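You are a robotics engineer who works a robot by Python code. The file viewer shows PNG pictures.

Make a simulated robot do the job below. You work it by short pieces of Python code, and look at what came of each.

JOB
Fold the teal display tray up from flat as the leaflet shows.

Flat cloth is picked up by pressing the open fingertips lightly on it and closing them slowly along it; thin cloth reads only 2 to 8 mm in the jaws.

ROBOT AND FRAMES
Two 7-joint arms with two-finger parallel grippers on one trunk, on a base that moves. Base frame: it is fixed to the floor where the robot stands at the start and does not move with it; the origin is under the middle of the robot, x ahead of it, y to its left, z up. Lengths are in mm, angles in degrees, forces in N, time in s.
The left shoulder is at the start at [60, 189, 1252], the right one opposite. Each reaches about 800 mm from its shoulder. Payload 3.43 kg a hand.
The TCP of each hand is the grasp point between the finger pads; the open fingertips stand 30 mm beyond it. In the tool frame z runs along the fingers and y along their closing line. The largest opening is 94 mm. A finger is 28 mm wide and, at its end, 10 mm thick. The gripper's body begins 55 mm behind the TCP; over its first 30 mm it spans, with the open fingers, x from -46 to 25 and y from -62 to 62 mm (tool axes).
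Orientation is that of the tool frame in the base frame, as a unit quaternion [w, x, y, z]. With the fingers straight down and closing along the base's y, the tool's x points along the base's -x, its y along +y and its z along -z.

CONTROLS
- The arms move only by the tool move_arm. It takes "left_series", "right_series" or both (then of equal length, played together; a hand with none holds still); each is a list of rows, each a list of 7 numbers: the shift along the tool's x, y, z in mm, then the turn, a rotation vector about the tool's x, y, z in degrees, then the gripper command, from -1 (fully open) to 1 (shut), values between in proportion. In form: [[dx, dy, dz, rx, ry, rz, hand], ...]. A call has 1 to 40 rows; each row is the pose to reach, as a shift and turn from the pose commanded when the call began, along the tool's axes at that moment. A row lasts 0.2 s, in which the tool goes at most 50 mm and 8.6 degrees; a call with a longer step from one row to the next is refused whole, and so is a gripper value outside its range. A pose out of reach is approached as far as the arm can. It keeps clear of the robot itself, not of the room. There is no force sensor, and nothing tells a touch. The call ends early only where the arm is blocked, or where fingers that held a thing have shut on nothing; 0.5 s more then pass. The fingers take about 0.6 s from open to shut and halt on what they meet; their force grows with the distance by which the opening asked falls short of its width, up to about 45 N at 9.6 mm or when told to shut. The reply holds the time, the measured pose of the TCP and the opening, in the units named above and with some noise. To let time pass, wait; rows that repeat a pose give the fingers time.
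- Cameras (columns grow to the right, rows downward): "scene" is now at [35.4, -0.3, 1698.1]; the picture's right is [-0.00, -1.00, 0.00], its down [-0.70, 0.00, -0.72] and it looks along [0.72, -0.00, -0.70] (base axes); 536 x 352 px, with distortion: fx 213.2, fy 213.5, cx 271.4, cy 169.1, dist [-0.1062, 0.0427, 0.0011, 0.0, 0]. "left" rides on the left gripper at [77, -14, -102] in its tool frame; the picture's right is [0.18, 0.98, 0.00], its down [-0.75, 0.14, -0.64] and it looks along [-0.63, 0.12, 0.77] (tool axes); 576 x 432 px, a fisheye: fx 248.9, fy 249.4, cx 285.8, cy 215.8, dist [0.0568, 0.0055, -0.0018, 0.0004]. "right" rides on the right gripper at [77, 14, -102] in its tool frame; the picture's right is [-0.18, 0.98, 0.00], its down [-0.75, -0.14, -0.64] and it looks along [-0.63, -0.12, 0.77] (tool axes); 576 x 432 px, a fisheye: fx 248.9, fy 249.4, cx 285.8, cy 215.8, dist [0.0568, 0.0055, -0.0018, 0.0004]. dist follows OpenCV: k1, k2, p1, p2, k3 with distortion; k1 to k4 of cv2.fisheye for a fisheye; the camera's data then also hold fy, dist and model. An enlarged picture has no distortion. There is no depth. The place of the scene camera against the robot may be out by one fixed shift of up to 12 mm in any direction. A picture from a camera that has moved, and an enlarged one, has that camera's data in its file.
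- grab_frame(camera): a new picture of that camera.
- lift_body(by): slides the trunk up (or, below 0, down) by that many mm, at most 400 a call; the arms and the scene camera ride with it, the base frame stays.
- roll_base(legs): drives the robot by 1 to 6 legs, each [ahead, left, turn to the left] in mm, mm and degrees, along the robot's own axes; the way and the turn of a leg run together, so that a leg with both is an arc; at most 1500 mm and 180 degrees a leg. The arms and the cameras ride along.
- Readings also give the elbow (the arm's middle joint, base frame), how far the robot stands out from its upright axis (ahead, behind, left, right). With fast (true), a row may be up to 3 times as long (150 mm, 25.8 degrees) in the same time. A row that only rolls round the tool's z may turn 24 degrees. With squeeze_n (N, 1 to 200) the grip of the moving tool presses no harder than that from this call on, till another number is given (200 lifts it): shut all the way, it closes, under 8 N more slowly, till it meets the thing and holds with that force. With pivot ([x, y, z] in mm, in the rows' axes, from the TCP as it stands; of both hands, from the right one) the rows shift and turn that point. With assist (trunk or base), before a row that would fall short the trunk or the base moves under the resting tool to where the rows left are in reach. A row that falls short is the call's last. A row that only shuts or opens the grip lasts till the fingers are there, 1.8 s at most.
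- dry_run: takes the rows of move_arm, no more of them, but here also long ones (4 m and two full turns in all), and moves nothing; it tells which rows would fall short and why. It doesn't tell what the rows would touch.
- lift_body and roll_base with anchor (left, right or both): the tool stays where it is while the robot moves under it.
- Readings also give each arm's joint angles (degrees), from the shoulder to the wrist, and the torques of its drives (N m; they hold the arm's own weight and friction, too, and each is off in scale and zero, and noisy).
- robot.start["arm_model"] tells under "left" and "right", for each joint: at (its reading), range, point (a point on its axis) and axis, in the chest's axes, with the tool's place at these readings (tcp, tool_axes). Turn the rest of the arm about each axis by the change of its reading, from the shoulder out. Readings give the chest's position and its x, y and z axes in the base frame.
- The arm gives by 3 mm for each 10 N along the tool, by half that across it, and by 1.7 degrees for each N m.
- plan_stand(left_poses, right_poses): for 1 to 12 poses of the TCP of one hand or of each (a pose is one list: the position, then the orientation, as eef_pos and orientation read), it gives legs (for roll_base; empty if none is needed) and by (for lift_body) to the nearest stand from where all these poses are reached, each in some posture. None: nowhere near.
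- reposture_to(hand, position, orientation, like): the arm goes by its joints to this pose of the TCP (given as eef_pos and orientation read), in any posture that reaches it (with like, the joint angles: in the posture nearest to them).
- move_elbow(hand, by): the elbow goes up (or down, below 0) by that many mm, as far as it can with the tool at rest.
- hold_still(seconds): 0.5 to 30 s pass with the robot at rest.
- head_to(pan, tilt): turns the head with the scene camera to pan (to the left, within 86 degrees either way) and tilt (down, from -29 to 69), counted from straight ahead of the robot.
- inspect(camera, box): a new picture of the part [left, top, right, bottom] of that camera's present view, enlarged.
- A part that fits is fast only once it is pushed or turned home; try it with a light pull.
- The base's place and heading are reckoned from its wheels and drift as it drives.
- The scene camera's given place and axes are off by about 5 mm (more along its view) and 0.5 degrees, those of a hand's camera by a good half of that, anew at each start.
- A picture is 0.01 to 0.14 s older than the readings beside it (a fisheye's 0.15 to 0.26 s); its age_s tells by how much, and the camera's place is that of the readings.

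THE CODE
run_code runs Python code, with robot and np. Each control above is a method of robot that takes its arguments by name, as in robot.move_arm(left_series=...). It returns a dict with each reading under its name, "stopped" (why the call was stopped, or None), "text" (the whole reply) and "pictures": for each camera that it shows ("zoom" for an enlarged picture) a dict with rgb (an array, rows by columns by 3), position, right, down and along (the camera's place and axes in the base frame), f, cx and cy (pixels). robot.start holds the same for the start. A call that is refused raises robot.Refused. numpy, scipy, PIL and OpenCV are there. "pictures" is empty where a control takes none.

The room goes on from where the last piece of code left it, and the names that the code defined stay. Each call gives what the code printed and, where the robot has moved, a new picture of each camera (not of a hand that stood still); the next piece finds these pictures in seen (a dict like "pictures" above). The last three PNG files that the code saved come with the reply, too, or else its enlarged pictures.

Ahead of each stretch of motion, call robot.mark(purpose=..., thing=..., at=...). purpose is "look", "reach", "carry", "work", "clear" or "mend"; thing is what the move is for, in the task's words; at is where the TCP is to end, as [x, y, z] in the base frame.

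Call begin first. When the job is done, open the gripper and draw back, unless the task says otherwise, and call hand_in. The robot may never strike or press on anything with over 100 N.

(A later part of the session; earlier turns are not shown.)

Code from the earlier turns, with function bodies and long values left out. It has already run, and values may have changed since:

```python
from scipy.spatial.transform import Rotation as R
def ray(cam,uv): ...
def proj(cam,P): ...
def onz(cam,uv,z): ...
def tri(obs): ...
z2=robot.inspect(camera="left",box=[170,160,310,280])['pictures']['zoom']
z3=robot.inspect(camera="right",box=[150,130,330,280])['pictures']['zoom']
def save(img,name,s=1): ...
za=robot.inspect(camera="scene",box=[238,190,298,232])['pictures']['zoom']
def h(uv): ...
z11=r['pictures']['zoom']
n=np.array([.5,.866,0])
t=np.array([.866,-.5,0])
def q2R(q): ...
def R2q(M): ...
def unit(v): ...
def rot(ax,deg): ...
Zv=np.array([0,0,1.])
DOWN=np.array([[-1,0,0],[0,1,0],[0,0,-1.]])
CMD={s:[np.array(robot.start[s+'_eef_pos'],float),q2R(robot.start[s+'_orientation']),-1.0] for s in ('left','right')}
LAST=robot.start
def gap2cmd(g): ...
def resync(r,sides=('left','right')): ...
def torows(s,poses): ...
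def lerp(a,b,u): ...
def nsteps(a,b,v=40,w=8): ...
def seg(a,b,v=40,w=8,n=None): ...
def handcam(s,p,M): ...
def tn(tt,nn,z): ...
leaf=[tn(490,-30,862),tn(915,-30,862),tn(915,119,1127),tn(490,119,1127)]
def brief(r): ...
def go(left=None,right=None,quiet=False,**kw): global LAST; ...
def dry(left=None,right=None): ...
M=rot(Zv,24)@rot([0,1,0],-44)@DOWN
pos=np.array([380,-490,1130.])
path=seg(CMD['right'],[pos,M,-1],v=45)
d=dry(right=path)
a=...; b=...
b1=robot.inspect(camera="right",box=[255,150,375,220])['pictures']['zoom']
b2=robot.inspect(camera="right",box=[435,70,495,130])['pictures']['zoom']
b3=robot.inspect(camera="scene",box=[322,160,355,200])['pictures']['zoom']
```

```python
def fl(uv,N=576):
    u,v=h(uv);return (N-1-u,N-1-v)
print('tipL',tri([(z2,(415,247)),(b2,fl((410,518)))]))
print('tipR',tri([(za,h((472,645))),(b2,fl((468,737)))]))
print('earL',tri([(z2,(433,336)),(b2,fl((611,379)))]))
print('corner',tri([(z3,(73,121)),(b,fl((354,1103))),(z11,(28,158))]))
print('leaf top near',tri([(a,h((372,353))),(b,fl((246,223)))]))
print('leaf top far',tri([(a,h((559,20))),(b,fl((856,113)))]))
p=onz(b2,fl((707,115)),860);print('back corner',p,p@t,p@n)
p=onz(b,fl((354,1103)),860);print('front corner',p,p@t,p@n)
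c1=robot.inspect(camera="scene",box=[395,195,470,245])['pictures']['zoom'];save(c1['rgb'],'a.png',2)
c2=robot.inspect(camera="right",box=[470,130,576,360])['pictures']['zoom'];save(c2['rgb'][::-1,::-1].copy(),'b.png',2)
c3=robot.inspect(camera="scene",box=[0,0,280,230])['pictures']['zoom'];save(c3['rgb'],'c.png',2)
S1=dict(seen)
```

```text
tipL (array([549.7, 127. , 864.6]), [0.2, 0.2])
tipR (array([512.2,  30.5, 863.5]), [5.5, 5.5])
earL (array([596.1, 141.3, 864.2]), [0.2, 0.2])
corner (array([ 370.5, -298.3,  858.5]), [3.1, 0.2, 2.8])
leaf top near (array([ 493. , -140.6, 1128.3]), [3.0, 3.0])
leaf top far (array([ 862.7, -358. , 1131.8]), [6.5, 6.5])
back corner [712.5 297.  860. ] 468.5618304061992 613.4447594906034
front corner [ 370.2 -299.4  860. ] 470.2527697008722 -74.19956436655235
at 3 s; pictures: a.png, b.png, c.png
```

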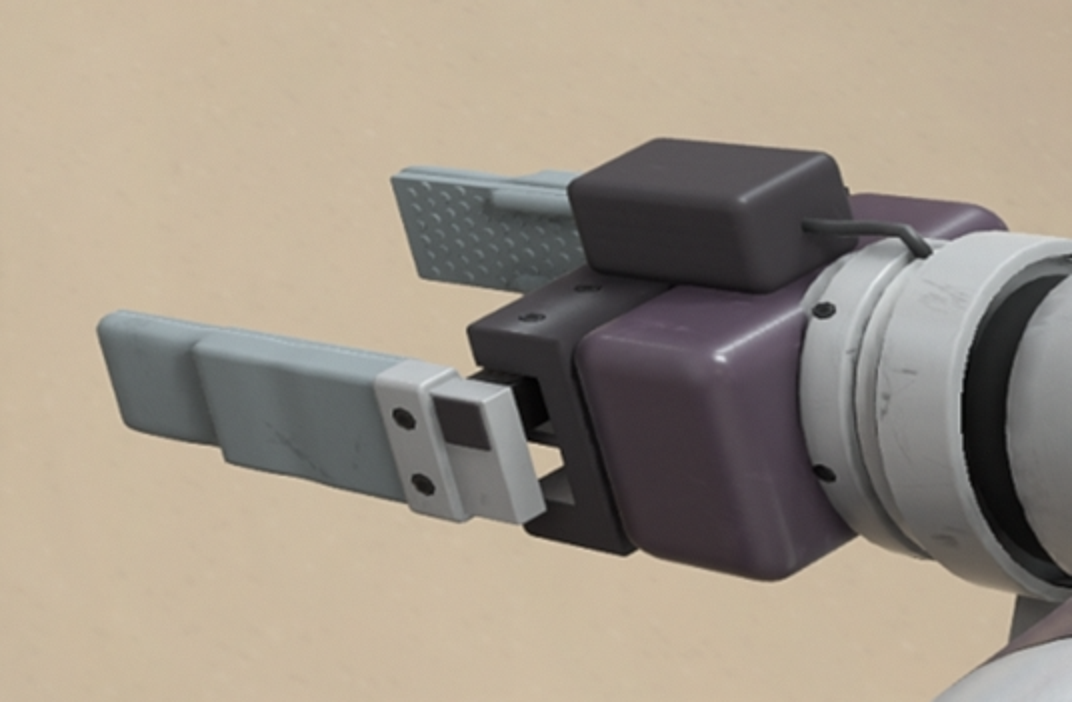

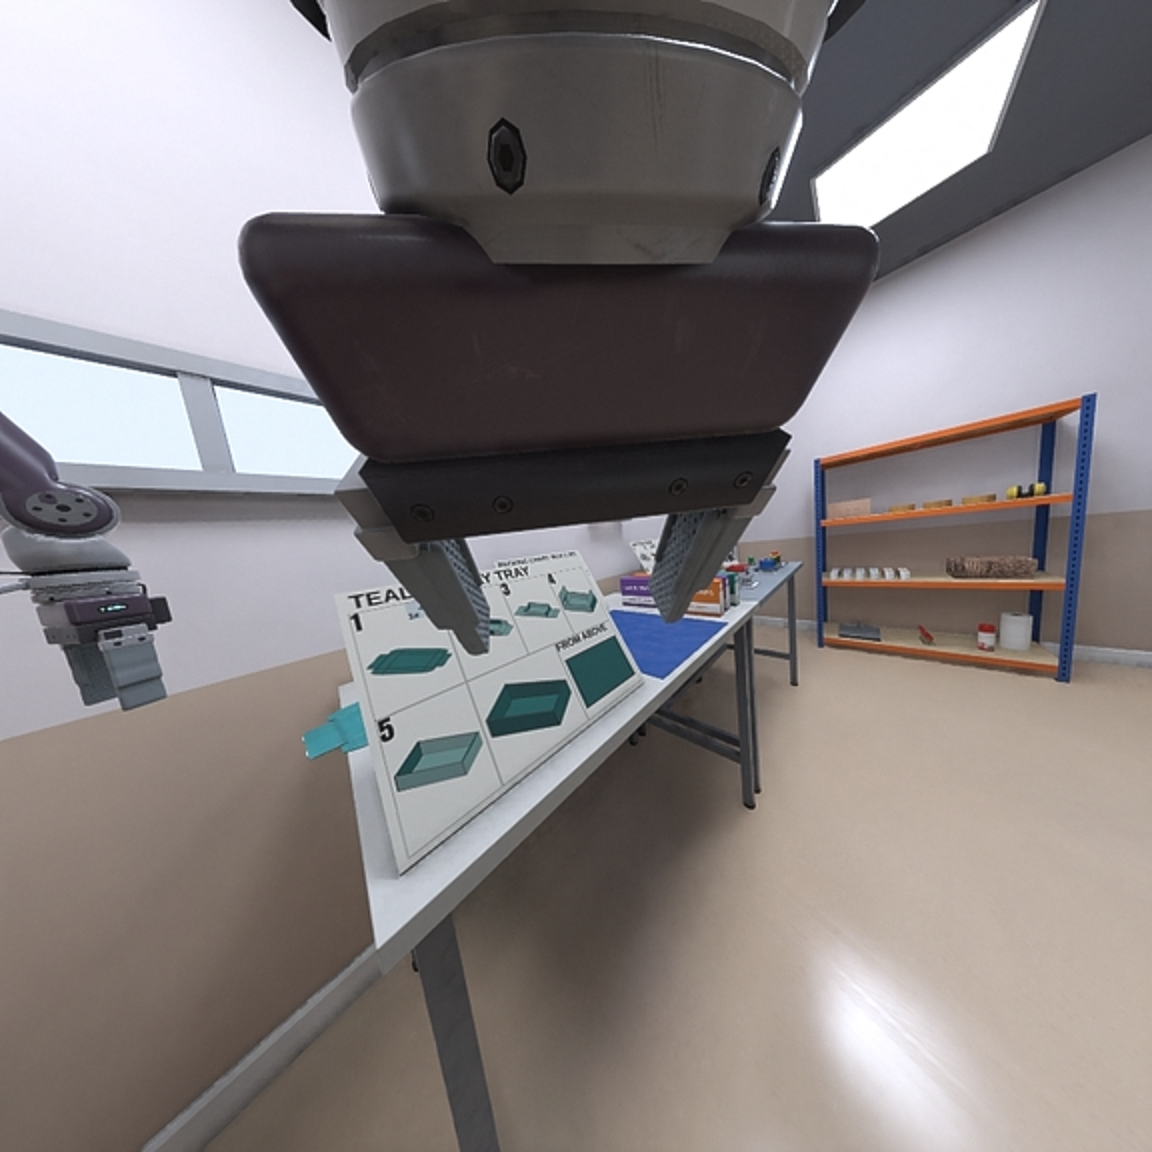

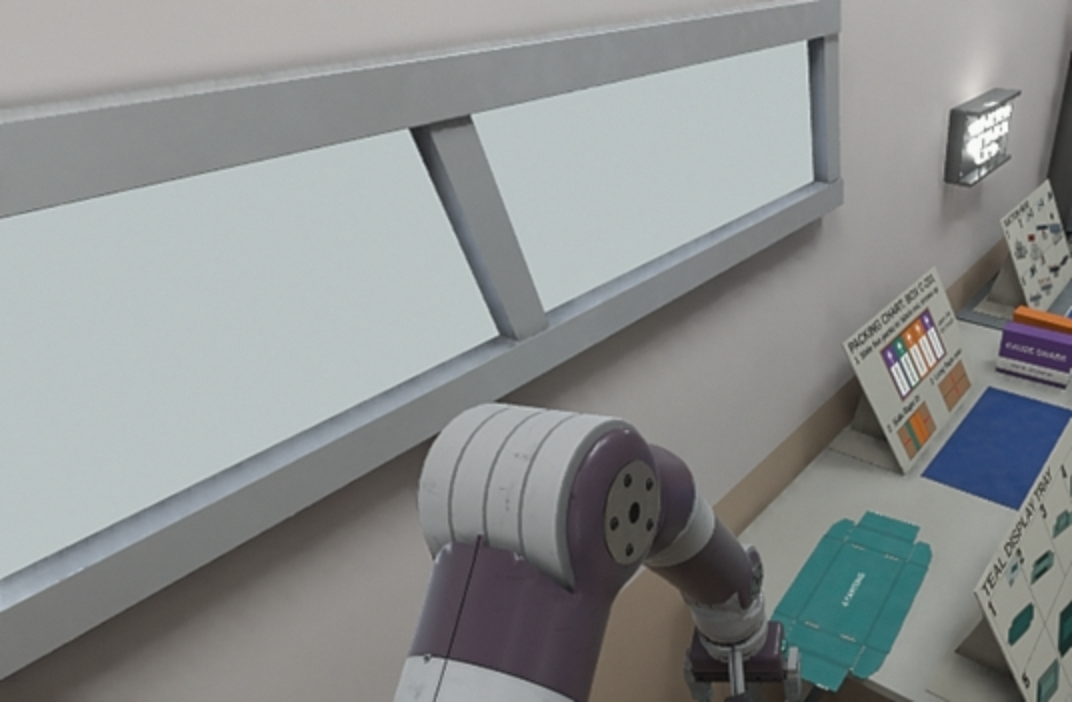

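```python
for A,B in [((500,335),(202,471)),((549,328),(234,473)),((472,115),(213,385))]:
    p,e=tri([(c3,h(A)),(c2,fl(B))]);print(p,e,'t',p@t,'n',p@n)
for uv in [(150,1140),(370,945),(205,1150),(382,975)]:
    p=onz(c2,fl(uv),0);print(uv,p@t,p@n)
# finger shape on the top side plane (tool x=-14) of the right hand
pR=np.array(LAST['right_eef_pos']);MR=q2R(LAST['right_orientation'])
def onplane(cam,uv,p0,nr):
    o,d=ray(cam,uv);return o+d*((p0-o)@nr)/(d@nr)
for uv in [(391,180),(402,166),(112,311),(97,325),(195,345),(375,375),(485,398),(467,327)]:
    print(uv,MR.T@(onplane(c1,h(uv),pR+MR[:,0]*-14,MR[:,0])-pR))
AM=robot.start['arm_model']
def fk(s,q):
    m=AM[s];Rm=np.eye(3);T=np.zeros(3);pts=[];axs=[]
    for i in range(7):
        p=Rm@np.array(m['point'][i])+T;ax=Rm@np.array(m['axis'][i]);pts.append(p);axs.append(ax)
        D=R.from_rotvec(unit(ax)*np.radians(q[i]-m['at'][i])).as_matrix()
        Rm=D@Rm;T=D@(T-p)+p
    return Rm@np.array(m['tcp'])+T,Rm@np.array(m['tool_axes']).T,np.array(pts),np.array(axs)
def chest(r): return np.array(r['chest position']),np.array(r['chest axes']).T
cp,cR=chest(LAST)
p,M,pts,_=fk('right',LAST['right_joint angles']);print(cp+cR@p,pR,np.degrees(R.from_matrix(cR@M@MR.T).as_rotvec()),cp,LAST['chest axes'])
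```

```text
[ 606.9  357.1 1399.8] [1.4, 1.4] t 347.00907723341743 n 612.734873538425
[ 635.7  319.8 1393.8] [0.3, 0.3] t 390.5751796938739 n 594.8000877854734
[ 642.5  323.  1578.9] [3.8, 3.8] t 394.9013583219303 n 600.9881092555179
(150, 1140) 17.830422819421983 719.8279121261528
(370, 945) 401.70006935775484 717.0071497695802
(205, 1150) 110.96157118676666 609.1518475593522
(382, 975) 418.58056958195556 612.2730914892834
(391, 180) [-14.  -69.1  55.9]
(402, 166) [-14.  -78.7  59.7]
(112, 311) [-14.   29.2  58.4]
(97, 325) [-14.   37.9  55.5]
(195, 345) [-14.   39.1  27.8]
(375, 375) [-14.   37.9 -15.7]
(485, 398) [-14.   39.4 -41. ]
(467, 327) [-14.    7.5 -15.6]
[ 376.4 -493.5 1130.4] [ 378.7 -492.5 1129.7] [0.1 0.  0.1] [   1.2   -2.2 1249.3] [[1.0, -0.0001, -0.0012], [0.0001, 1.0, 0.0016], [0.0012, -0.0016, 1.0]]
at 3 s; pictures: none, as the robot has not moved
```

```python
def ik(s,q0,p,M,cp,cR,it=30):
    q=np.array(q0,float);pc=cR.T@(np.array(p)-cp);Mc=cR.T@M;rg=np.array(AM[s]['range'])
    for k in range(it):
        pp,MM,pts,axs=fk(s,q)
        e=np.r_[(pc-pp)/1000,R.from_matrix(Mc@MM.T).as_rotvec()*.3]
        if np.linalg.norm(e)<2e-4:break
        J=np.vstack([np.cross(axs,(pp-pts)/1000).T,axs.T*.3])
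        act=np.ones(7)
        for _ in range(3):
            Ja=J*act
            dq=np.degrees(Ja.T@np.linalg.solve(Ja@Ja.T+1e-5*np.eye(6),e))
            bad=((q<=rg[:,0]+1e-6)&(dq<0))|((q>=rg[:,1]-1e-6)&(dq>0))
            if not bad.any():break
            act[bad]=0
        q=np.clip(q+dq*min(1,8/np.abs(dq).max()),rg[:,0],rg[:,1])
    return q,np.linalg.norm(e)*1000,(cR@pts.T).T+cp
def simpath(s,q0,path,cp,cR):
    q=q0;worst=0;out=[]
    for p,M,g in path:
        q,e,pts=ik(s,q,p,M,cp,cR);worst=max(worst,e);out.append((q,pts))
    return q,worst,out
def ori(yaw,side=0,fwd=0):
    # side>0: wrist leans to the left; fwd>0: fingers point ahead (wrist leans back)
    return rot(Zv,yaw)@rot([1,0,0],-side)@rot([0,1,0],-fwd)@DOWN
z0=862
def tipP(tt,nn,z,M): return tn(tt,nn,z0+z)-30*M[:,2]
keysL=[('hold0',(670,375,0),ori(-24)),('hold1',(600,365,0),ori(-30)),('scoop',(450,404,3),ori(-30,30,5)),('over',(450,380,37),ori(-30,20,5)),('pinch',(455,412,15),ori(-30)),('turn',(565,460,15),ori(-120)),('earfar',(590,510,10),ori(-30)),('earnear',(410,510,10),ori(-30)),('fscoop',(440,510,-25),ori(-30,0,35)),('fup',(470,480,35),ori(-30,0,30)),('roll',(500,470,15),ori(-30))]
keysR=[('scoop',(450,296,3),ori(-30,-30,5)),('over',(450,320,37),ori(-30,-20,5)),('hold',(600,335,0),ori(-30)),('earfar',(590,240,10),ori(-30)),('earnear',(410,240,10),ori(-30)),('fscoop',(440,240,-25),ori(-30,0,35)),('fup',(470,270,35),ori(-30,0,30)),('roll',(500,280,15),ori(-30))]
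for rt in (100,):
    cR_=rot(Zv,-23);cp_=tn(rt,272,1250)
    for s,keys in (('left',keysL),('right',keysR)):
        q=np.array(AM[s]['at']);pp,MM,_,_=fk(s,q);cur=[cp_+cR_@pp,cR_@MM,-1]
        for name,P_,M in keys:
            nx=[tipP(*P_,M),M,-1];q,w,out=simpath(s,q,seg(cur,nx,v=20,w=4),cp_,cR_);cur=nx
            el=out[-1][1][3];wr=out[-1][1][5]
            print(rt,s,name,q,round(w,1),'elbow',np.array([el@t,el@n,el[2]]),'wrist',np.array([wr@t,wr@n,wr[2]]))
```

```text
100 left hold0 [-16.7  81.4   4.6  45.6   0.   48.4  15.7] 0.0 elbow [ 448.1  412.9 1250.7] wrist [ 670.  375. 1097.]
100 left hold1 [-19.3  64.4  16.7  67.5   0.1  31.5  12.3] 0.0 elbow [ 433.2  401.3 1309.5] wrist [ 600.  365. 1097.]
100 left scoop [  3.5  28.2  71.3  72.1  75.4  31.5 -82.3] 0.1 elbow [ 356.8  507.6 1330.1] wrist [ 429.5  521.1 1067.7]
100 left over [ -8.3  18.2  67.8  83.4  76.4  20.4 -72.4] 0.0 elbow [ 345.   461.9 1378.1] wrist [ 429.5  460.1 1119. ]
100 left pinch [-16.7  57.8   3.2 119.1  51.9   0.  -42.3] 0.2 elbow [ 420.5  417.8 1382.3] wrist [ 454.9  412.1 1111.9]
100 left turn [ -7.9  74.3 -18.3 103.7   0.   20.3 -89.2] 0.5 elbow [ 438.6  461.8 1353.6] wrist [ 565.  460. 1112.]
100 left earfar [ -1.5  78.3 -19.7  95.8   0.   25.6  -5.5] 0.0 elbow [ 442.5  495.9 1335.8] wrist [ 590.  510. 1107.]
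100 left earnear [  2.   64.6  -8.7 134.7  -0.  -10.6  -9. ] 0.0 elbow [ 425.4  512.4 1379.2] wrist [ 410.  510. 1107.]
100 left fscoop [  7.3  80.1   3.3 135.5  -8.5 -73.1  -9.3] 0.0 elbow [ 443.   545.2 1262.1] wrist [ 305.2  510.  1029.5]
100 left fup [ -3.5  65.1  -2.7 142.6  -2.2 -54.9  -1.8] 0.0 elbow [ 435.   485.1 1360.4] wrist [ 352.5  480.  1100.6]
100 left roll [ -6.5  66.9 -11.9 117.6   0.1   7.4  -0.7] 0.2 elbow [ 430.7  469.3 1375.7] wrist [ 500.  470. 1112.]
100 right scoop [-12.4  12.3  94.9  61.3  98.9  26.5 -75.4] 0.1 elbow [ 346.1  149.8 1325.7] wrist [ 429.5  179.  1067.8]
100 right over [-23.9  11.2  78.5  76.2  92.9  14.4 -59.4] 0.0 elbow [ 343.6  188.9 1372.7] wrist [ 429.5  240.  1119. ]
100 right hold [-23.2  78.   -9.9  80.9   0.1  31.   30.1] 0.2 elbow [ 453.6  250.1 1310.8] wrist [ 600.   335.1 1097. ]
100 right earfar [-12.9  69.5  -6.2  95.8   0.1  21.   19.9] 0.0 elbow [ 468.4  196.  1347.1] wrist [ 590.   240.1 1107. ]
100 right earnear [-26.   56.4   6.8 127.6  -0.2 -10.8  33.1] 0.2 elbow [ 423.7  249.1 1379.2] wrist [ 410.   240.1 1107. ]
100 right fscoop [-43.1  69.7  18.3 124.4  30.4 -60.2  28.2] 0.1 elbow [ 378.8  328.6 1276.7] wrist [ 305.2  240.1 1029.5]
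100 right fup [-39.2  56.4  10.3 130.   31.8 -43.   17.7] 0.0 elbow [ 382.9  302.  1369.6] wrist [ 352.5  270.1 1100.5]
100 right roll [ -24.5   69.6  -16.5  120.7  164.    -5.7 -132.6] 12.3 elbow [ 433.6  246.5 1373.9] wrist [ 488.3  279.7 1108.8]
at 3 s; pictures: none, as the robot has not moved
```

```python
M=ori(-7,-30,5);pos=np.array([325,-95,1045.])
path=seg(CMD['right'],[pos,M,-1],v=45)
d=dry(right=path);print(d)
if d.startswith('every'):
    robot.mark(purpose="reach",thing="teal display tray",at=tn(395,217,1045).tolist())
    r=go(right=path)
    r=robot.roll_base(legs=[[144,240,-23]]);LAST=r;resync(r);print(r['text'])
    r=robot.head_to(pan=2,tilt=60);LAST=r;print(r['text'])
```

```text
every row is in reach
t=5.4 stopped=None
 left: [ 394.1  122.5 1051.7] err=[-0.9 -1.2 -1.4] rerr=[0.  0.1 0. ] gap=93.9 q=[-11.0, 20.7, 25.6, 108.9, 0.0, 24.9, 11.0] tq=[-0.42, -10.57, -8.14, -3.08, 0.05, 0.05, -0.01]
 right: [ 326.3  -95.3 1046.7] err=[ 1.3 -0.3  1.7] rerr=[-0.4  0.1 -0.2] gap=94.2 q=[1.0, 1.2, 51.4, 116.8, 87.4, 28.8, -77.2] tq=[0.38, -7.71, -6.41, -2.57, -0.02, 0.6, -0.05]
time_s: 7.5
left_eef_pos: [599.8, 173.0, 1053.7]
left_orientation: [0.001, 0.194, 0.981, 0.0]
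left_finger_gap: 93.9
left_joint angles: [-11.0, 20.6, 25.6, 109.0, 0.0, 24.8, 11.0]
left_joint torques: [0.17, -10.63, -8.26, -2.97, -0.01, 0.02, -0.01]
left_elbow: [483.1, 255.0, 1492.1]
right_eef_pos: [453.7, -2.8, 1046.5]
right_orientation: [0.107, 0.257, 0.931, 0.238]
right_finger_gap: 94.2
right_joint angles: [1.1, 1.0, 51.5, 116.8, 87.5, 28.9, -77.4]
right_joint torques: [-0.65, -7.78, -7.16, -2.44, 0.04, 0.52, -0.03]
right_elbow: [308.6, -48.1, 1486.0]
trunk travel left (down, up): [-828.0, 162.0]
robot x, y, heading: [188.5, 209.4, -22.3]
stands out: [441.0, 240.0, 265.0, 258.0]
chest position: [189.9, 208.0, 1256.5]
chest axes: [[0.9251, -0.3798, 0.0002], [0.3798, 0.9251, 0.002], [-0.0009, -0.0017, 1.0]]
head pan, tilt: [-0.2, 44.2]
time_s: 8.7
left_eef_pos: [602.0, 173.9, 1052.4]
left_orientation: [0.0, 0.194, 0.981, 0.0]
left_finger_gap: 93.9
left_joint angles: [-11.0, 20.7, 25.6, 108.9, 0.0, 24.9, 11.0]
left_joint torques: [-0.54, -10.93, -8.03, -2.92, 0.0, 0.0, 0.03]
left_elbow: [483.1, 255.0, 1492.1]
right_eef_pos: [455.3, -1.3, 1046.1]
right_orientation: [0.106, 0.256, 0.931, 0.239]
right_finger_gap: 94.2
right_joint angles: [1.1, 1.1, 51.5, 116.8, 87.4, 29.0, -77.3]
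right_joint torques: [0.1, -8.3, -6.7, -2.34, 0.07, 0.51, 0.01]
right_elbow: [309.9, -46.5, 1484.6]
trunk travel left (down, up): [-828.0, 162.0]
robot x, y, heading: [188.5, 209.4, -22.3]
stands out: [443.0, 240.0, 266.0, 256.0]
chest position: [191.4, 208.5, 1255.6]
chest axes: [[0.9252, -0.3795, -0.0011], [0.3795, 0.9252, 0.0002], [0.0009, -0.0006, 1.0]]
head pan, tilt: [2.1, 59.9]
at 9 s; pictures: scene, right, left
```

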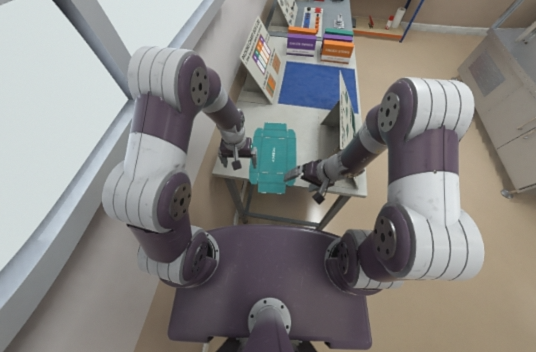

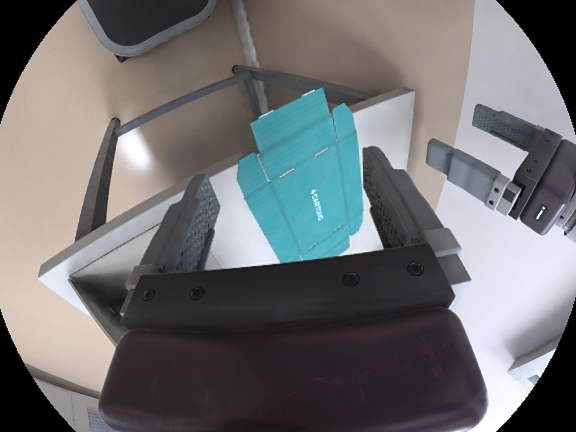

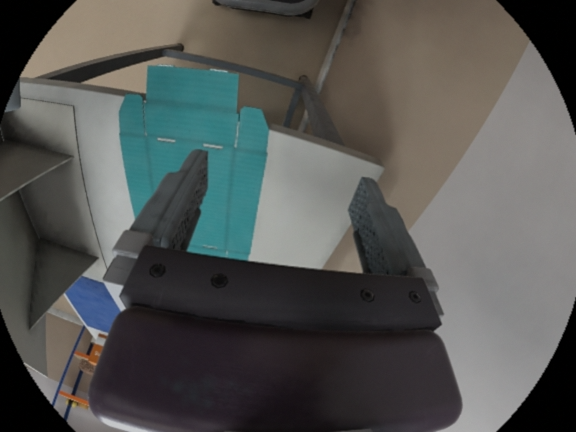

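```python
resync(LAST)
def zoom(cam,box,name,s=2):
    z=robot.inspect(camera=cam,box=[int(x) for x in box])['pictures']['zoom'];save(z['rgb'],name,s);return z
d1=zoom('right',[225,80,385,270],'a.png');d2=zoom('left',[105,55,290,265],'b.png');d3=zoom('scene',[215,115,335,200],'c.png')
ST2=dict(LAST)
```

```text
at 9 s; pictures: a.png, b.png, c.png
```

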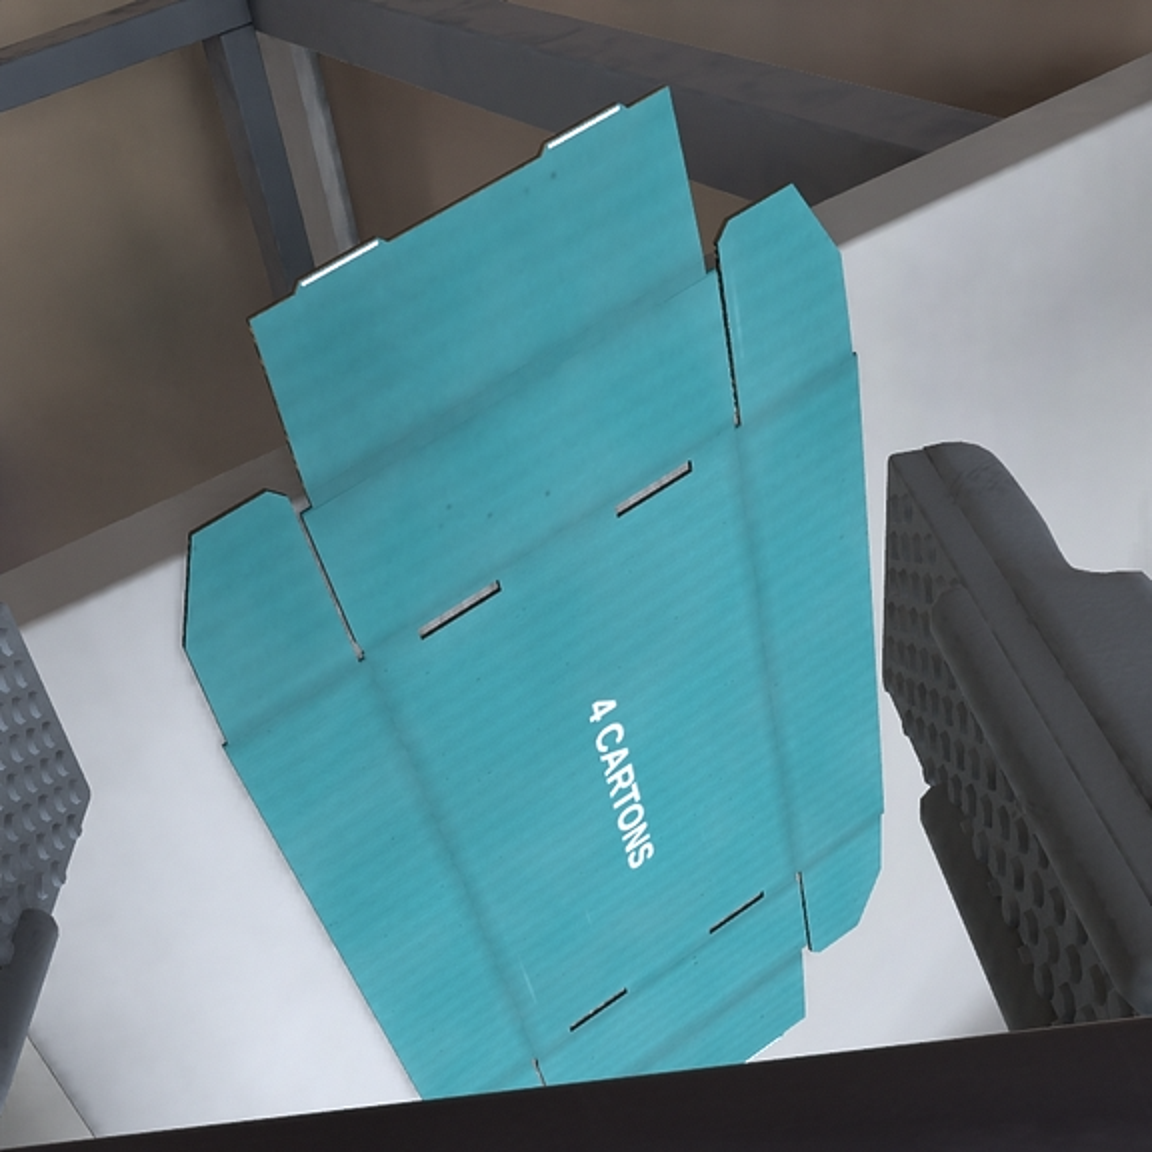

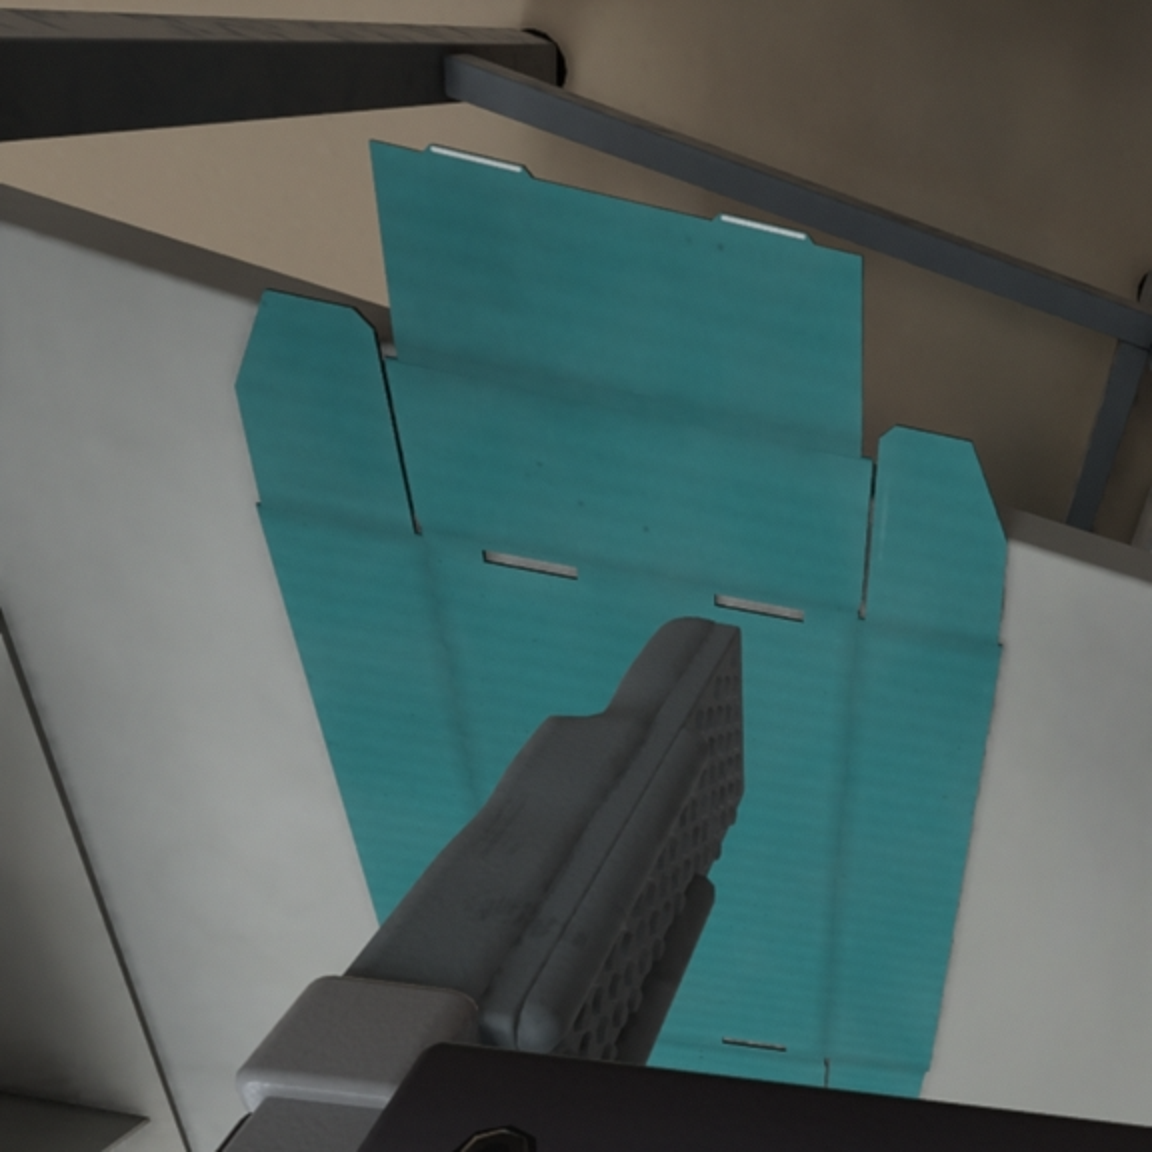

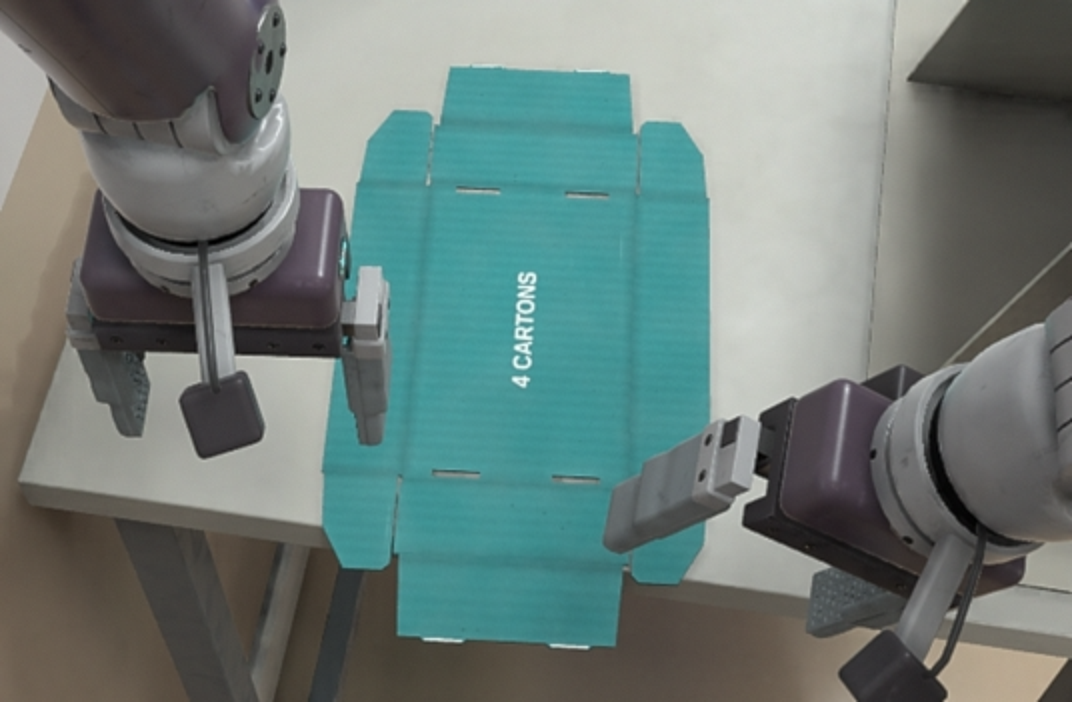

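```python
F={'tipR':((251,322),(371,141),(615,645)),'tipL':((668,87),(861,256),(397,635)),
'nR':((362,660),(418,534),None),'nL':((737,428),(862,619),(401,477)),
'nRw':((224,746),(257,504),None),'nLw':((857,353),(1001,645),(323,470)),
'otR':((304,514),(387,359),None),'otL':((715,270),(871,460),(394,553)),
'earR':((191,535),(267,291),(681,583)),'earL':((793,185),(972,441),(343,567)),
'earR2':((186,649),(236,386),None),'earL2':((841,251),(1007,544),(323,525)),
'sR0':((422,639),(485,562),(599,477)),'sR1':((501,589),(577,579),(553,476)),'sL1':((618,517),(716,606),(480,471)),'sL0':((692,470),(803,622),(432,470)),
'fL':((798,872),(827,1059),(428,185)),'fLw':((884,812),(929,1071),(357,182)),
'fR':((536,1060),None,(638,195)),'ftipL':((805,1016),None,(449,67)),'ftipR':(None,None,(629,74)),'fRw':(None,None,(708,198))}
for k,(A,B,C) in F.items():
    if A and B:
        p,e=tri([(d1,h(A)),(d2,h(B))]);print(k,p,e,'| scene',onz(d3,h(C),p[2])-p if C else None)
for s,cam,uv,loc in (('right',d1,(889,456),(14,47,30)),('right',d1,(884,688),(-14,47,30)),('right',d1,(90,793),(-14,-47,30)),('left',d2,(740,627),(14,-47,30)),('left',d2,(745,785),(-14,-47,30)),('left',d3,(143,435),(14,47,30)),('left',d3,(360,444),(14,-47,30))):
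    p=np.array(LAST[s+'_eef_pos'])+q2R(LAST[s+'_orientation'])@np.array(loc)
    o,d=ray(cam,h(uv));e=o+d*((p-o)@d)-p
    print(s,loc,proj(cam,p)*2+.5,uv,q2R(LAST[s+'_orientation']).T@e)
for s,cam in (('right',d1),('left',d2)):
    print(q2R(LAST[s+'_orientation']).T@(cam['position']-np.array(LAST[s+'_eef_pos'])))
```

```text
tipR [507.1  30.3 859.9] [1.3, 1.3] | scene [14.2  0.2  0. ]
tipL [550.8 132.9 861.3] [1.6, 1.6] | scene [13.7  0.4  0. ]
nR [589.7 -13.2 860.1] [1.4, 1.4] | scene None
nL [639.5 101.8 860.6] [1.3, 1.3] | scene [12.4  0.2  0. ]
nRw [573.2 -52.4 859.5] [1.4, 1.4] | scene None
nLw [655.2 140.8 862.3] [1.5, 1.5] | scene [14.5 -0.6  0. ]
otR [547.8   6.1 860. ] [1.6, 1.6] | scene None
otL [596.3 119.7 861.3] [1.6, 1.6] | scene [13.2  0.2 -0. ]
earR [528.3 -14.2 858.9] [1.5, 1.5] | scene [13.9 -1.1  0. ]
earL [597.3 147.7 861.9] [1.2, 1.2] | scene [13.4 -0.   0. ]
earR2 [545.7 -36.7 859.7] [1.3, 1.3] | scene None
earL2 [625.5 150.4 861.8] [1.9, 1.9] | scene [12.5 -0.3  0. ]
sR0 [600.9   1.  860.2] [1.4, 1.4] | scene [14.3  0.7  0. ]
sR1 [610.7  24.8 860.8] [1.5, 1.5] | scene [13.4  0.1  0. ]
sL1 [626.6  60.9 860.8] [1.5, 1.5] | scene [13.9 -0.2  0. ]
sL0 [636.4  84.6 861.2] [1.6, 1.6] | scene [13.5  0.4  0. ]
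fL [820.7  23.  861.5] [1.7, 1.7] | scene [13.9  0.8  0. ]
fLw [836.5  62.5 862.1] [1.3, 1.3] | scene [14.4  0.4 -0. ]
right (14, 47, 30) [[883.6 441.8]] (889, 456) [-1.3  0.4 -0.7]
right (-14, 47, 30) [[879.1 669. ]] (884, 688) [-1.8  0.3 -1.4]
right (-14, -47, 30) [[106.5 786.2]] (90, 793) [ 0.  -2.  -0.9]
left (14, -47, 30) [[744.3 602.4]] (740, 627) [-2.9 -0.2 -1.5]
left (-14, -47, 30) [[747.8 777.3]] (745, 785) [-1.  -0.2 -0.7]
left (14, 47, 30) [[150.4 465.2]] (143, 435) [-10.8   3.4  -7.2]
left (14, -47, 30) [[366.4 472.2]] (360, 444) [-10.3   3.1  -6.3]
[  78.7   14.2 -102.7]
[  78.5  -13.8 -102.5]
at 9 s; pictures: none, as the robot has not moved
```

```python
BC=np.array([705.2,4.9,860.5]);BY=-23.5
def toB(p): return rot(Zv,BY).T@(np.array(p)-BC)
for k,(A,B,C) in F.items():
    if A and B:
        p,e=tri([(d1,h(A)),(d2,h(B))]);print(k,toB(p))
    elif C: print(k,toB(onz(d3,h(C),860.5)-[13.6,0,0]),'s')
def TN(p): return np.array([p@t,p@n,p[2]])
for cam,uv in [(d2,(0,220)),(d2,(255,303)),(d2,(1150,581)),(d1,(20,624)),(d1,(842,246)),(d1,(1150,97))]:
    print('edge',TN(onz(cam,h(uv),859)))
for cam,uv in [(d2,(3,610)),(d2,(190,1150)),(d1,(92,1135))]:
    print('plate',TN(onz(cam,h(uv),859)))
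for uv in [(18,481),(322,522),(1070,606),(893,20),(868,365),(908,79)]:
    print('scene',uv,TN(onz(d3,h(uv),859)-[13.6,0,0]))
print(TN(BC))
```

```text
tipR [-191.8  -55.8   -0.6]
tipL [-192.6   55.8    0.8]
nR [-98.7 -62.6  -0.4]
nL [-98.9  62.6   0.1]
nRw [ -98.2 -105.2   -1. ]
nLw [-100.1  104.7    1.8]
otR [-144.8  -61.6   -0.5]
otL [-145.7   61.9    0.8]
earR [-154.6  -88.    -1.6]
earL [-155.9   87.9    1.4]
earR2 [-129.7 -101.7   -0.8]
earL2 [-131.1  101.7    1.3]
sR0 [-94.1 -45.2  -0.3]
sR1 [-94.7 -19.4   0.3]
sL1 [-94.4  20.    0.3]
sL0 [-94.9  45.6   0.7]
fL [98.7 62.7  1. ]
fLw [ 97.5 105.1   1.6]
fR [ 99.  -61.6   0. ] s
ftipL [193.   57.9   0. ] s
ftipR [193.6 -54.2  -0. ] s
fRw [  99.1 -103.1    0. ] s
edge [469.8 193.1 859. ]
edge [470.  247.9 859. ]
edge [466.9 485.8 859. ]
edge [465.4 208.7 859. ]
edge [464.7 445.7 859. ]
edge [462.3 560.6 859. ]
plate [582.9 162.6 859. ]
plate [858.7 161.2 859. ]
plate [628.5 162.2 859. ]
scene (18, 481) [465.3 610.8 859. ]
scene (322, 522) [468.7 443.7 859. ]
scene (1070, 606) [486.4  51.  859. ]
scene (893, 20) [881.3 165.7 859. ]
scene (868, 365) [617.4 164.  859. ]
scene (908, 79) [833.3 153.6 859. ]
[608.3 356.8 860.5]
at 9 s; pictures: none, as the robot has not moved
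```

```python
def Bp(u,v,z=0): return BC+rot(Zv,BY)@np.array([u,v,z])
def tip(p,M,gap): return [np.array(p)-30*M[:,2],M,gap2cmd(gap)]
def bez(a,ctrl,b,N,ease=True):
    out=[];P=[np.array(a[0])]+[np.array(c) for c in ctrl]+[np.array(b[0])]
    for i in range(N):
        u=(i+1)/N
        if ease: u=0.5*u+0.5*(3*u*u-2*u**3)
        Q=P
        while len(Q)>1: Q=[Q[j]*(1-u)+Q[j+1]*u for j in range(len(Q)-1)]
        x=lerp(a,b,min(1,(i+1)/max(1,N-1)));out.append([Q[0],x[1],x[2]])
    return out
def force(r,r0,s):
    q=r[s+'_joint angles'];pp,MM,pts,axs=fk(s,q);cp,cR=chest(r)
    pt=pp+30*MM[:,2];J=np.cross(axs,(pt-pts)/1000)
    dt=np.array(r[s+'_joint torques'])-np.array(r0[s+'_joint torques'])
    w=1/np.array([.5,.4,.3,.15,.05,.05,.05])
    return -cR@np.linalg.lstsq(J*w[:,None],dt*w,rcond=None)[0]
M=ori(BY)
tg=tip(Bp(62,15,4),M,50)
path=bez(CMD['left'],[tg[0]+[0,0,90]],tg,9)
d=dry(left=path);print(d)
if d.startswith('every'):
    robot.mark(purpose="reach",thing="tray base",at=(tg[0]-[0,0,6]).tolist())
    r0=go(left=path)
    e1=zoom('left',[170,60,410,270],'a.png');e2=zoom('right',[270,150,400,260],'b.png')
```

```text
left hand would fall short: row 7, 8, 9 (row 7: joint 6 at its end (1 is at the shoulder); short by 17.0 mm and 0.0 degrees; no clear posture reaches the last pose from here; it does with the base 100.0 mm ahead and 0.0 to the left; it does with the tool turned by [-12.0, -28.0, 0.0] degrees about the base axes; with assist the robot looks for a place from which the rows are in reach)
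at 9 s; pictures: scene
```

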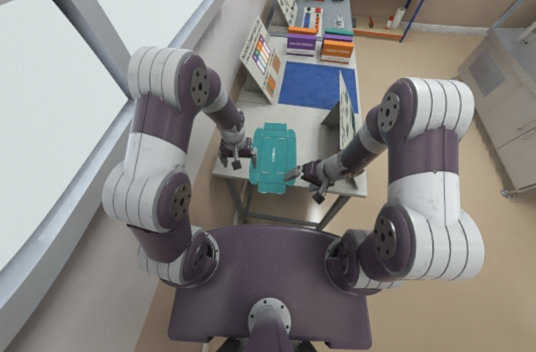

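```python
def at(p,M,loc,gap): return [np.array(p)-M@np.array(loc,float),M,gap2cmd(gap)]
M=ori(BY,0,11)
tg=at(Bp(47,15,4),M,(13,0,30),50)
path=bez(CMD['left'],[tg[0]+[-20,8,80]],tg,8)
d=dry(left=path+[at(Bp(47,15,-7),M,(13,0,30),50)]);print(d)
if d.startswith('every'):
    robot.mark(purpose="reach",thing="tray base",at=(tg[0]-[0,0,6]).tolist())
    r0=go(left=path)
    e1=zoom('left',[170,60,410,270],'a.png');e2=zoom('right',[270,150,400,260],'b.png')
```

```text
every row is in reach
Traceback (most recent call last):
  File "code18", line 9, in <module>
    r0=go(left=path)
  File "code7", line 15, in go
    r=robot.move_arm(**a,**kw);LAST=r
Refused: row 3 steps farther than a row can; nothing moved
at 9 s; pictures: scene
```

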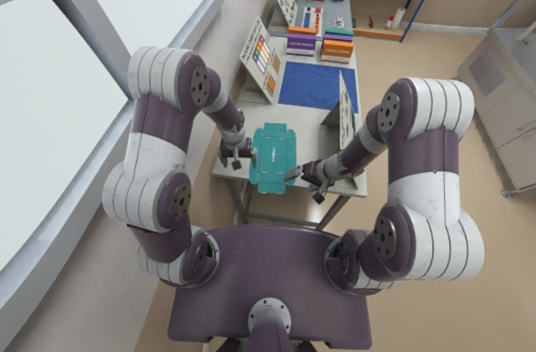

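```python
def okrows(a,path,v=48,w=8.4):
    pr=a
    for x in path:
        if np.linalg.norm(x[0]-pr[0])>v or np.degrees(R.from_matrix(pr[1].T@x[1]).magnitude())>w: return False
        pr=x
    return True
def bezn(a,ctrl,b,v=45,w=8.2,N=2):
    while True:
        p=bez(a,ctrl,b,N)
        if okrows(a,p,v,w): return p
        N+=1
path=bezn(CMD['left'],[tg[0]+[-20,8,80]],tg)
r0=go(left=path)
e1=zoom('left',[170,60,410,270],'a.png');e2=zoom('right',[270,150,400,260],'b.png')
```

```text
t=11.3 stopped=None
 left: [761.   -2.5 895.1] err=[ 0.3  0.4 -1.3] rerr=[0.1 0.2 0.2] gap=50.1 q=[-18.3, 78.7, 8.7, 46.5, -5.5, 36.0, 21.3] tq=[-0.89, -18.8, -10.35, -4.48, -0.08, -0.2, 0.04]
 right: [ 455.5   -1.7 1046.1] err=[ 0.2 -0.4  0. ] rerr=[0. 0. 0.] gap=94.2 q=[1.1, 0.9, 51.6, 116.9, 87.5, 29.0, -77.4] tq=[-0.05, -7.89, -6.78, -2.26, 0.07, 0.5, -0.03]
at 11 s; pictures: scene, left, a.png, b.png
```

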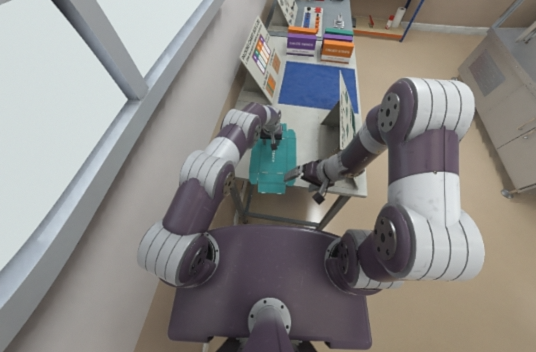

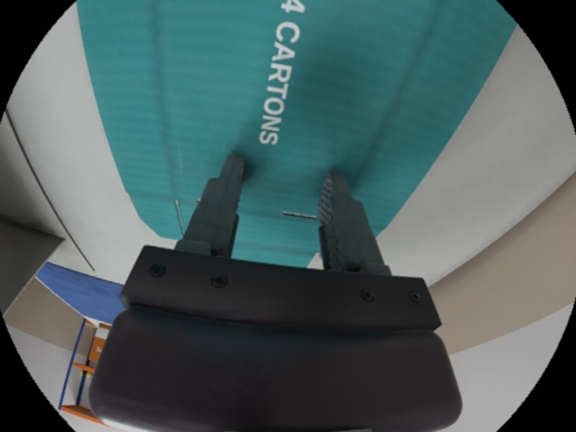

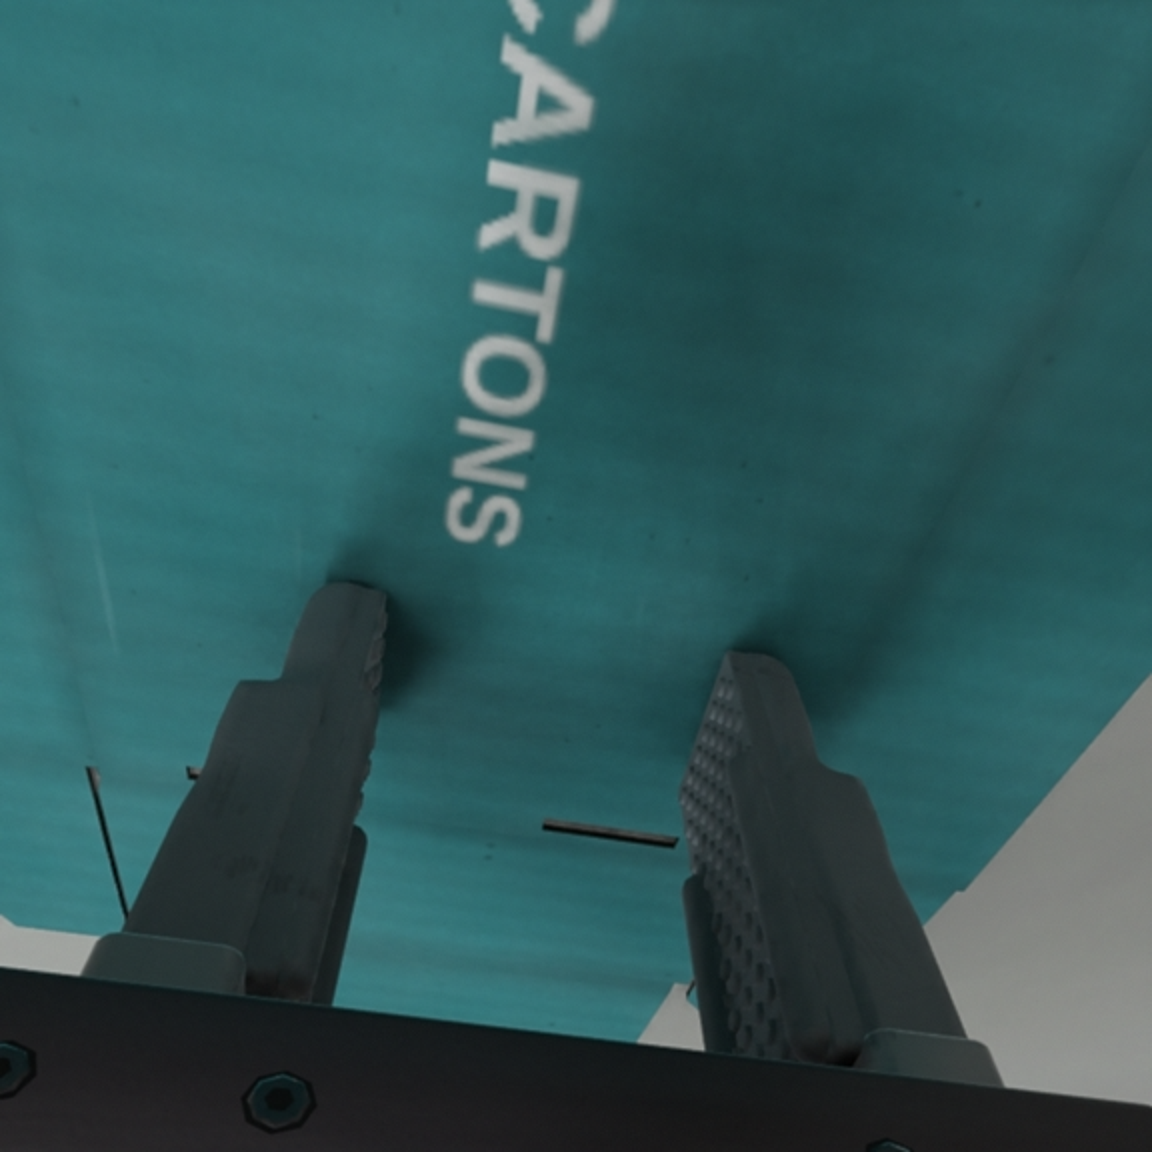

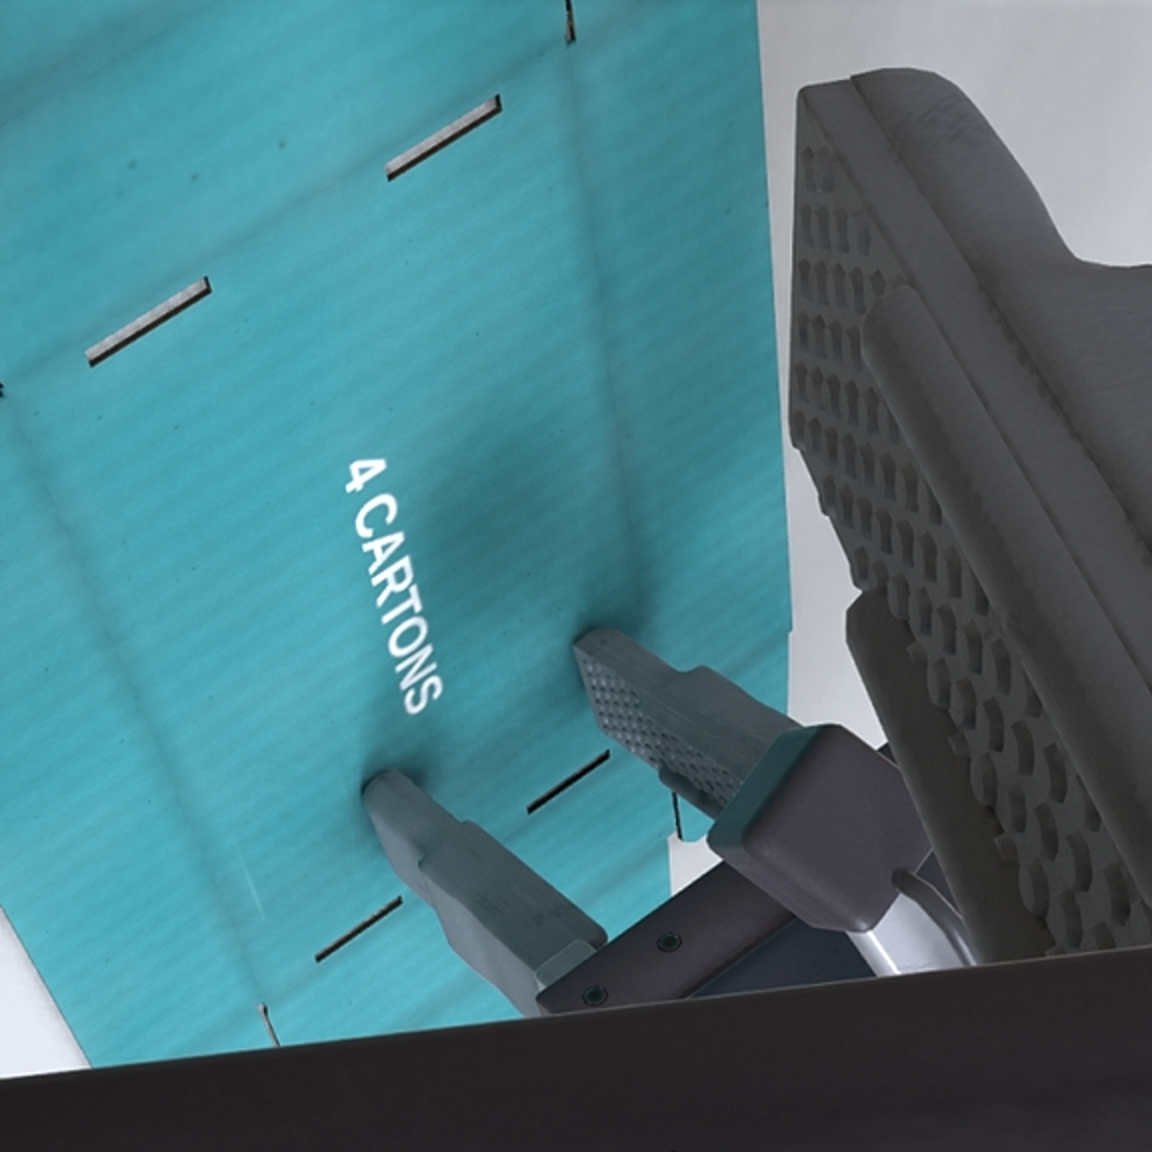

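```python
robot.mark(purpose="work",thing="tray base",at=at(Bp(47,15,-2.5),M,(13,0,30),50)[0].tolist())
r1=go(left=[at(Bp(47,15,z),M,(13,0,30),50) for z in (0.5,-2.5)])
print(force(r1,r0,'left'),r1['chest position'],r0['chest position'])
```

```text
t=12.0 stopped=None
 left: [761.1  -4.6 892.9] err=[ 0.4 -1.7  3. ] rerr=[ 0.2  0.1 -0. ] gap=50.2 q=[-18.3, 79.5, 8.2, 45.6, -5.4, 36.3, 21.2] tq=[-0.67, -14.5, -8.01, -3.23, -0.01, -0.19, 0.06]
 right: [ 454.6   -1.5 1045.9] err=[-0.7 -0.2 -0.2] rerr=[-0.1 -0.1 -0. ] gap=94.2 q=[1.1, 1.1, 51.6, 116.8, 87.5, 29.0, -77.4] tq=[-0.43, -7.79, -7.03, -2.35, 0.01, 0.53, -0.01]
[-1.   0.9  7.3] [190.3, 208.9, 1255.8] [191.4, 208.3, 1256.6]
at 12 s; pictures: scene
```

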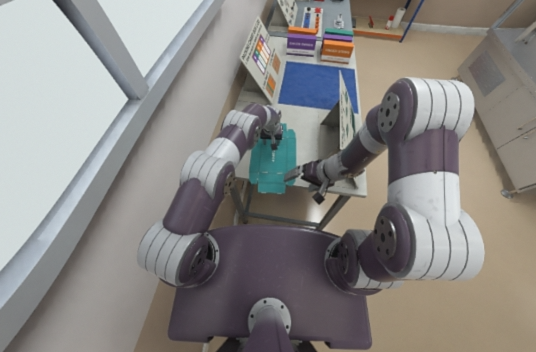

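```python
BC0,BY0=BC.copy(),BY
BC1,BY1=tn(522,357,860.5),-30.
path=[];N=10
for i in range(N):
    u=(i+1)/N;u=0.5*u+0.5*(3*u*u-2*u**3)
    BC=BC0*(1-u)+BC1*u;BY=BY0*(1-u)+BY1*u
    path.append(at(Bp(47,15,-2.2),ori(BY,0,11-8*u),(13,0,30),50))
path.append(at(Bp(47,15,-5.5),ori(BY,0,3),(13,0,30),50))
d=dry(left=path);print(d)
if d.startswith('every'):
    robot.mark(purpose="work",thing="tray blank",at=path[-1][0].tolist())
    r1=go(left=path)
    f1=zoom('right',[190,10,400,230],'a.png');f2=zoom('scene',[225,125,335,215],'b.png')
```

```text
every row is in reach
t=14.4 stopped=None
 left: [690.5  29.6 892.2] err=[ 1.9 -2.3  6.6] rerr=[-0.1 -0.4  0.3] gap=50.2 q=[-19.5, 66.4, 17.3, 62.4, -1.3, 30.5, 13.3] tq=[-1.47, -7.58, -3.21, 0.24, 0.36, 0.51, 0.0]
 right: [ 454.8   -1.4 1045.9] err=[-0.5 -0.1 -0.2] rerr=[-0.1 -0.1 -0. ] gap=94.2 q=[1.1, 1.1, 51.6, 116.7, 87.5, 29.0, -77.4] tq=[-0.19, -7.82, -6.47, -2.55, 0.12, 0.52, -0.01]
at 14 s; pictures: scene, left, a.png, b.png
```

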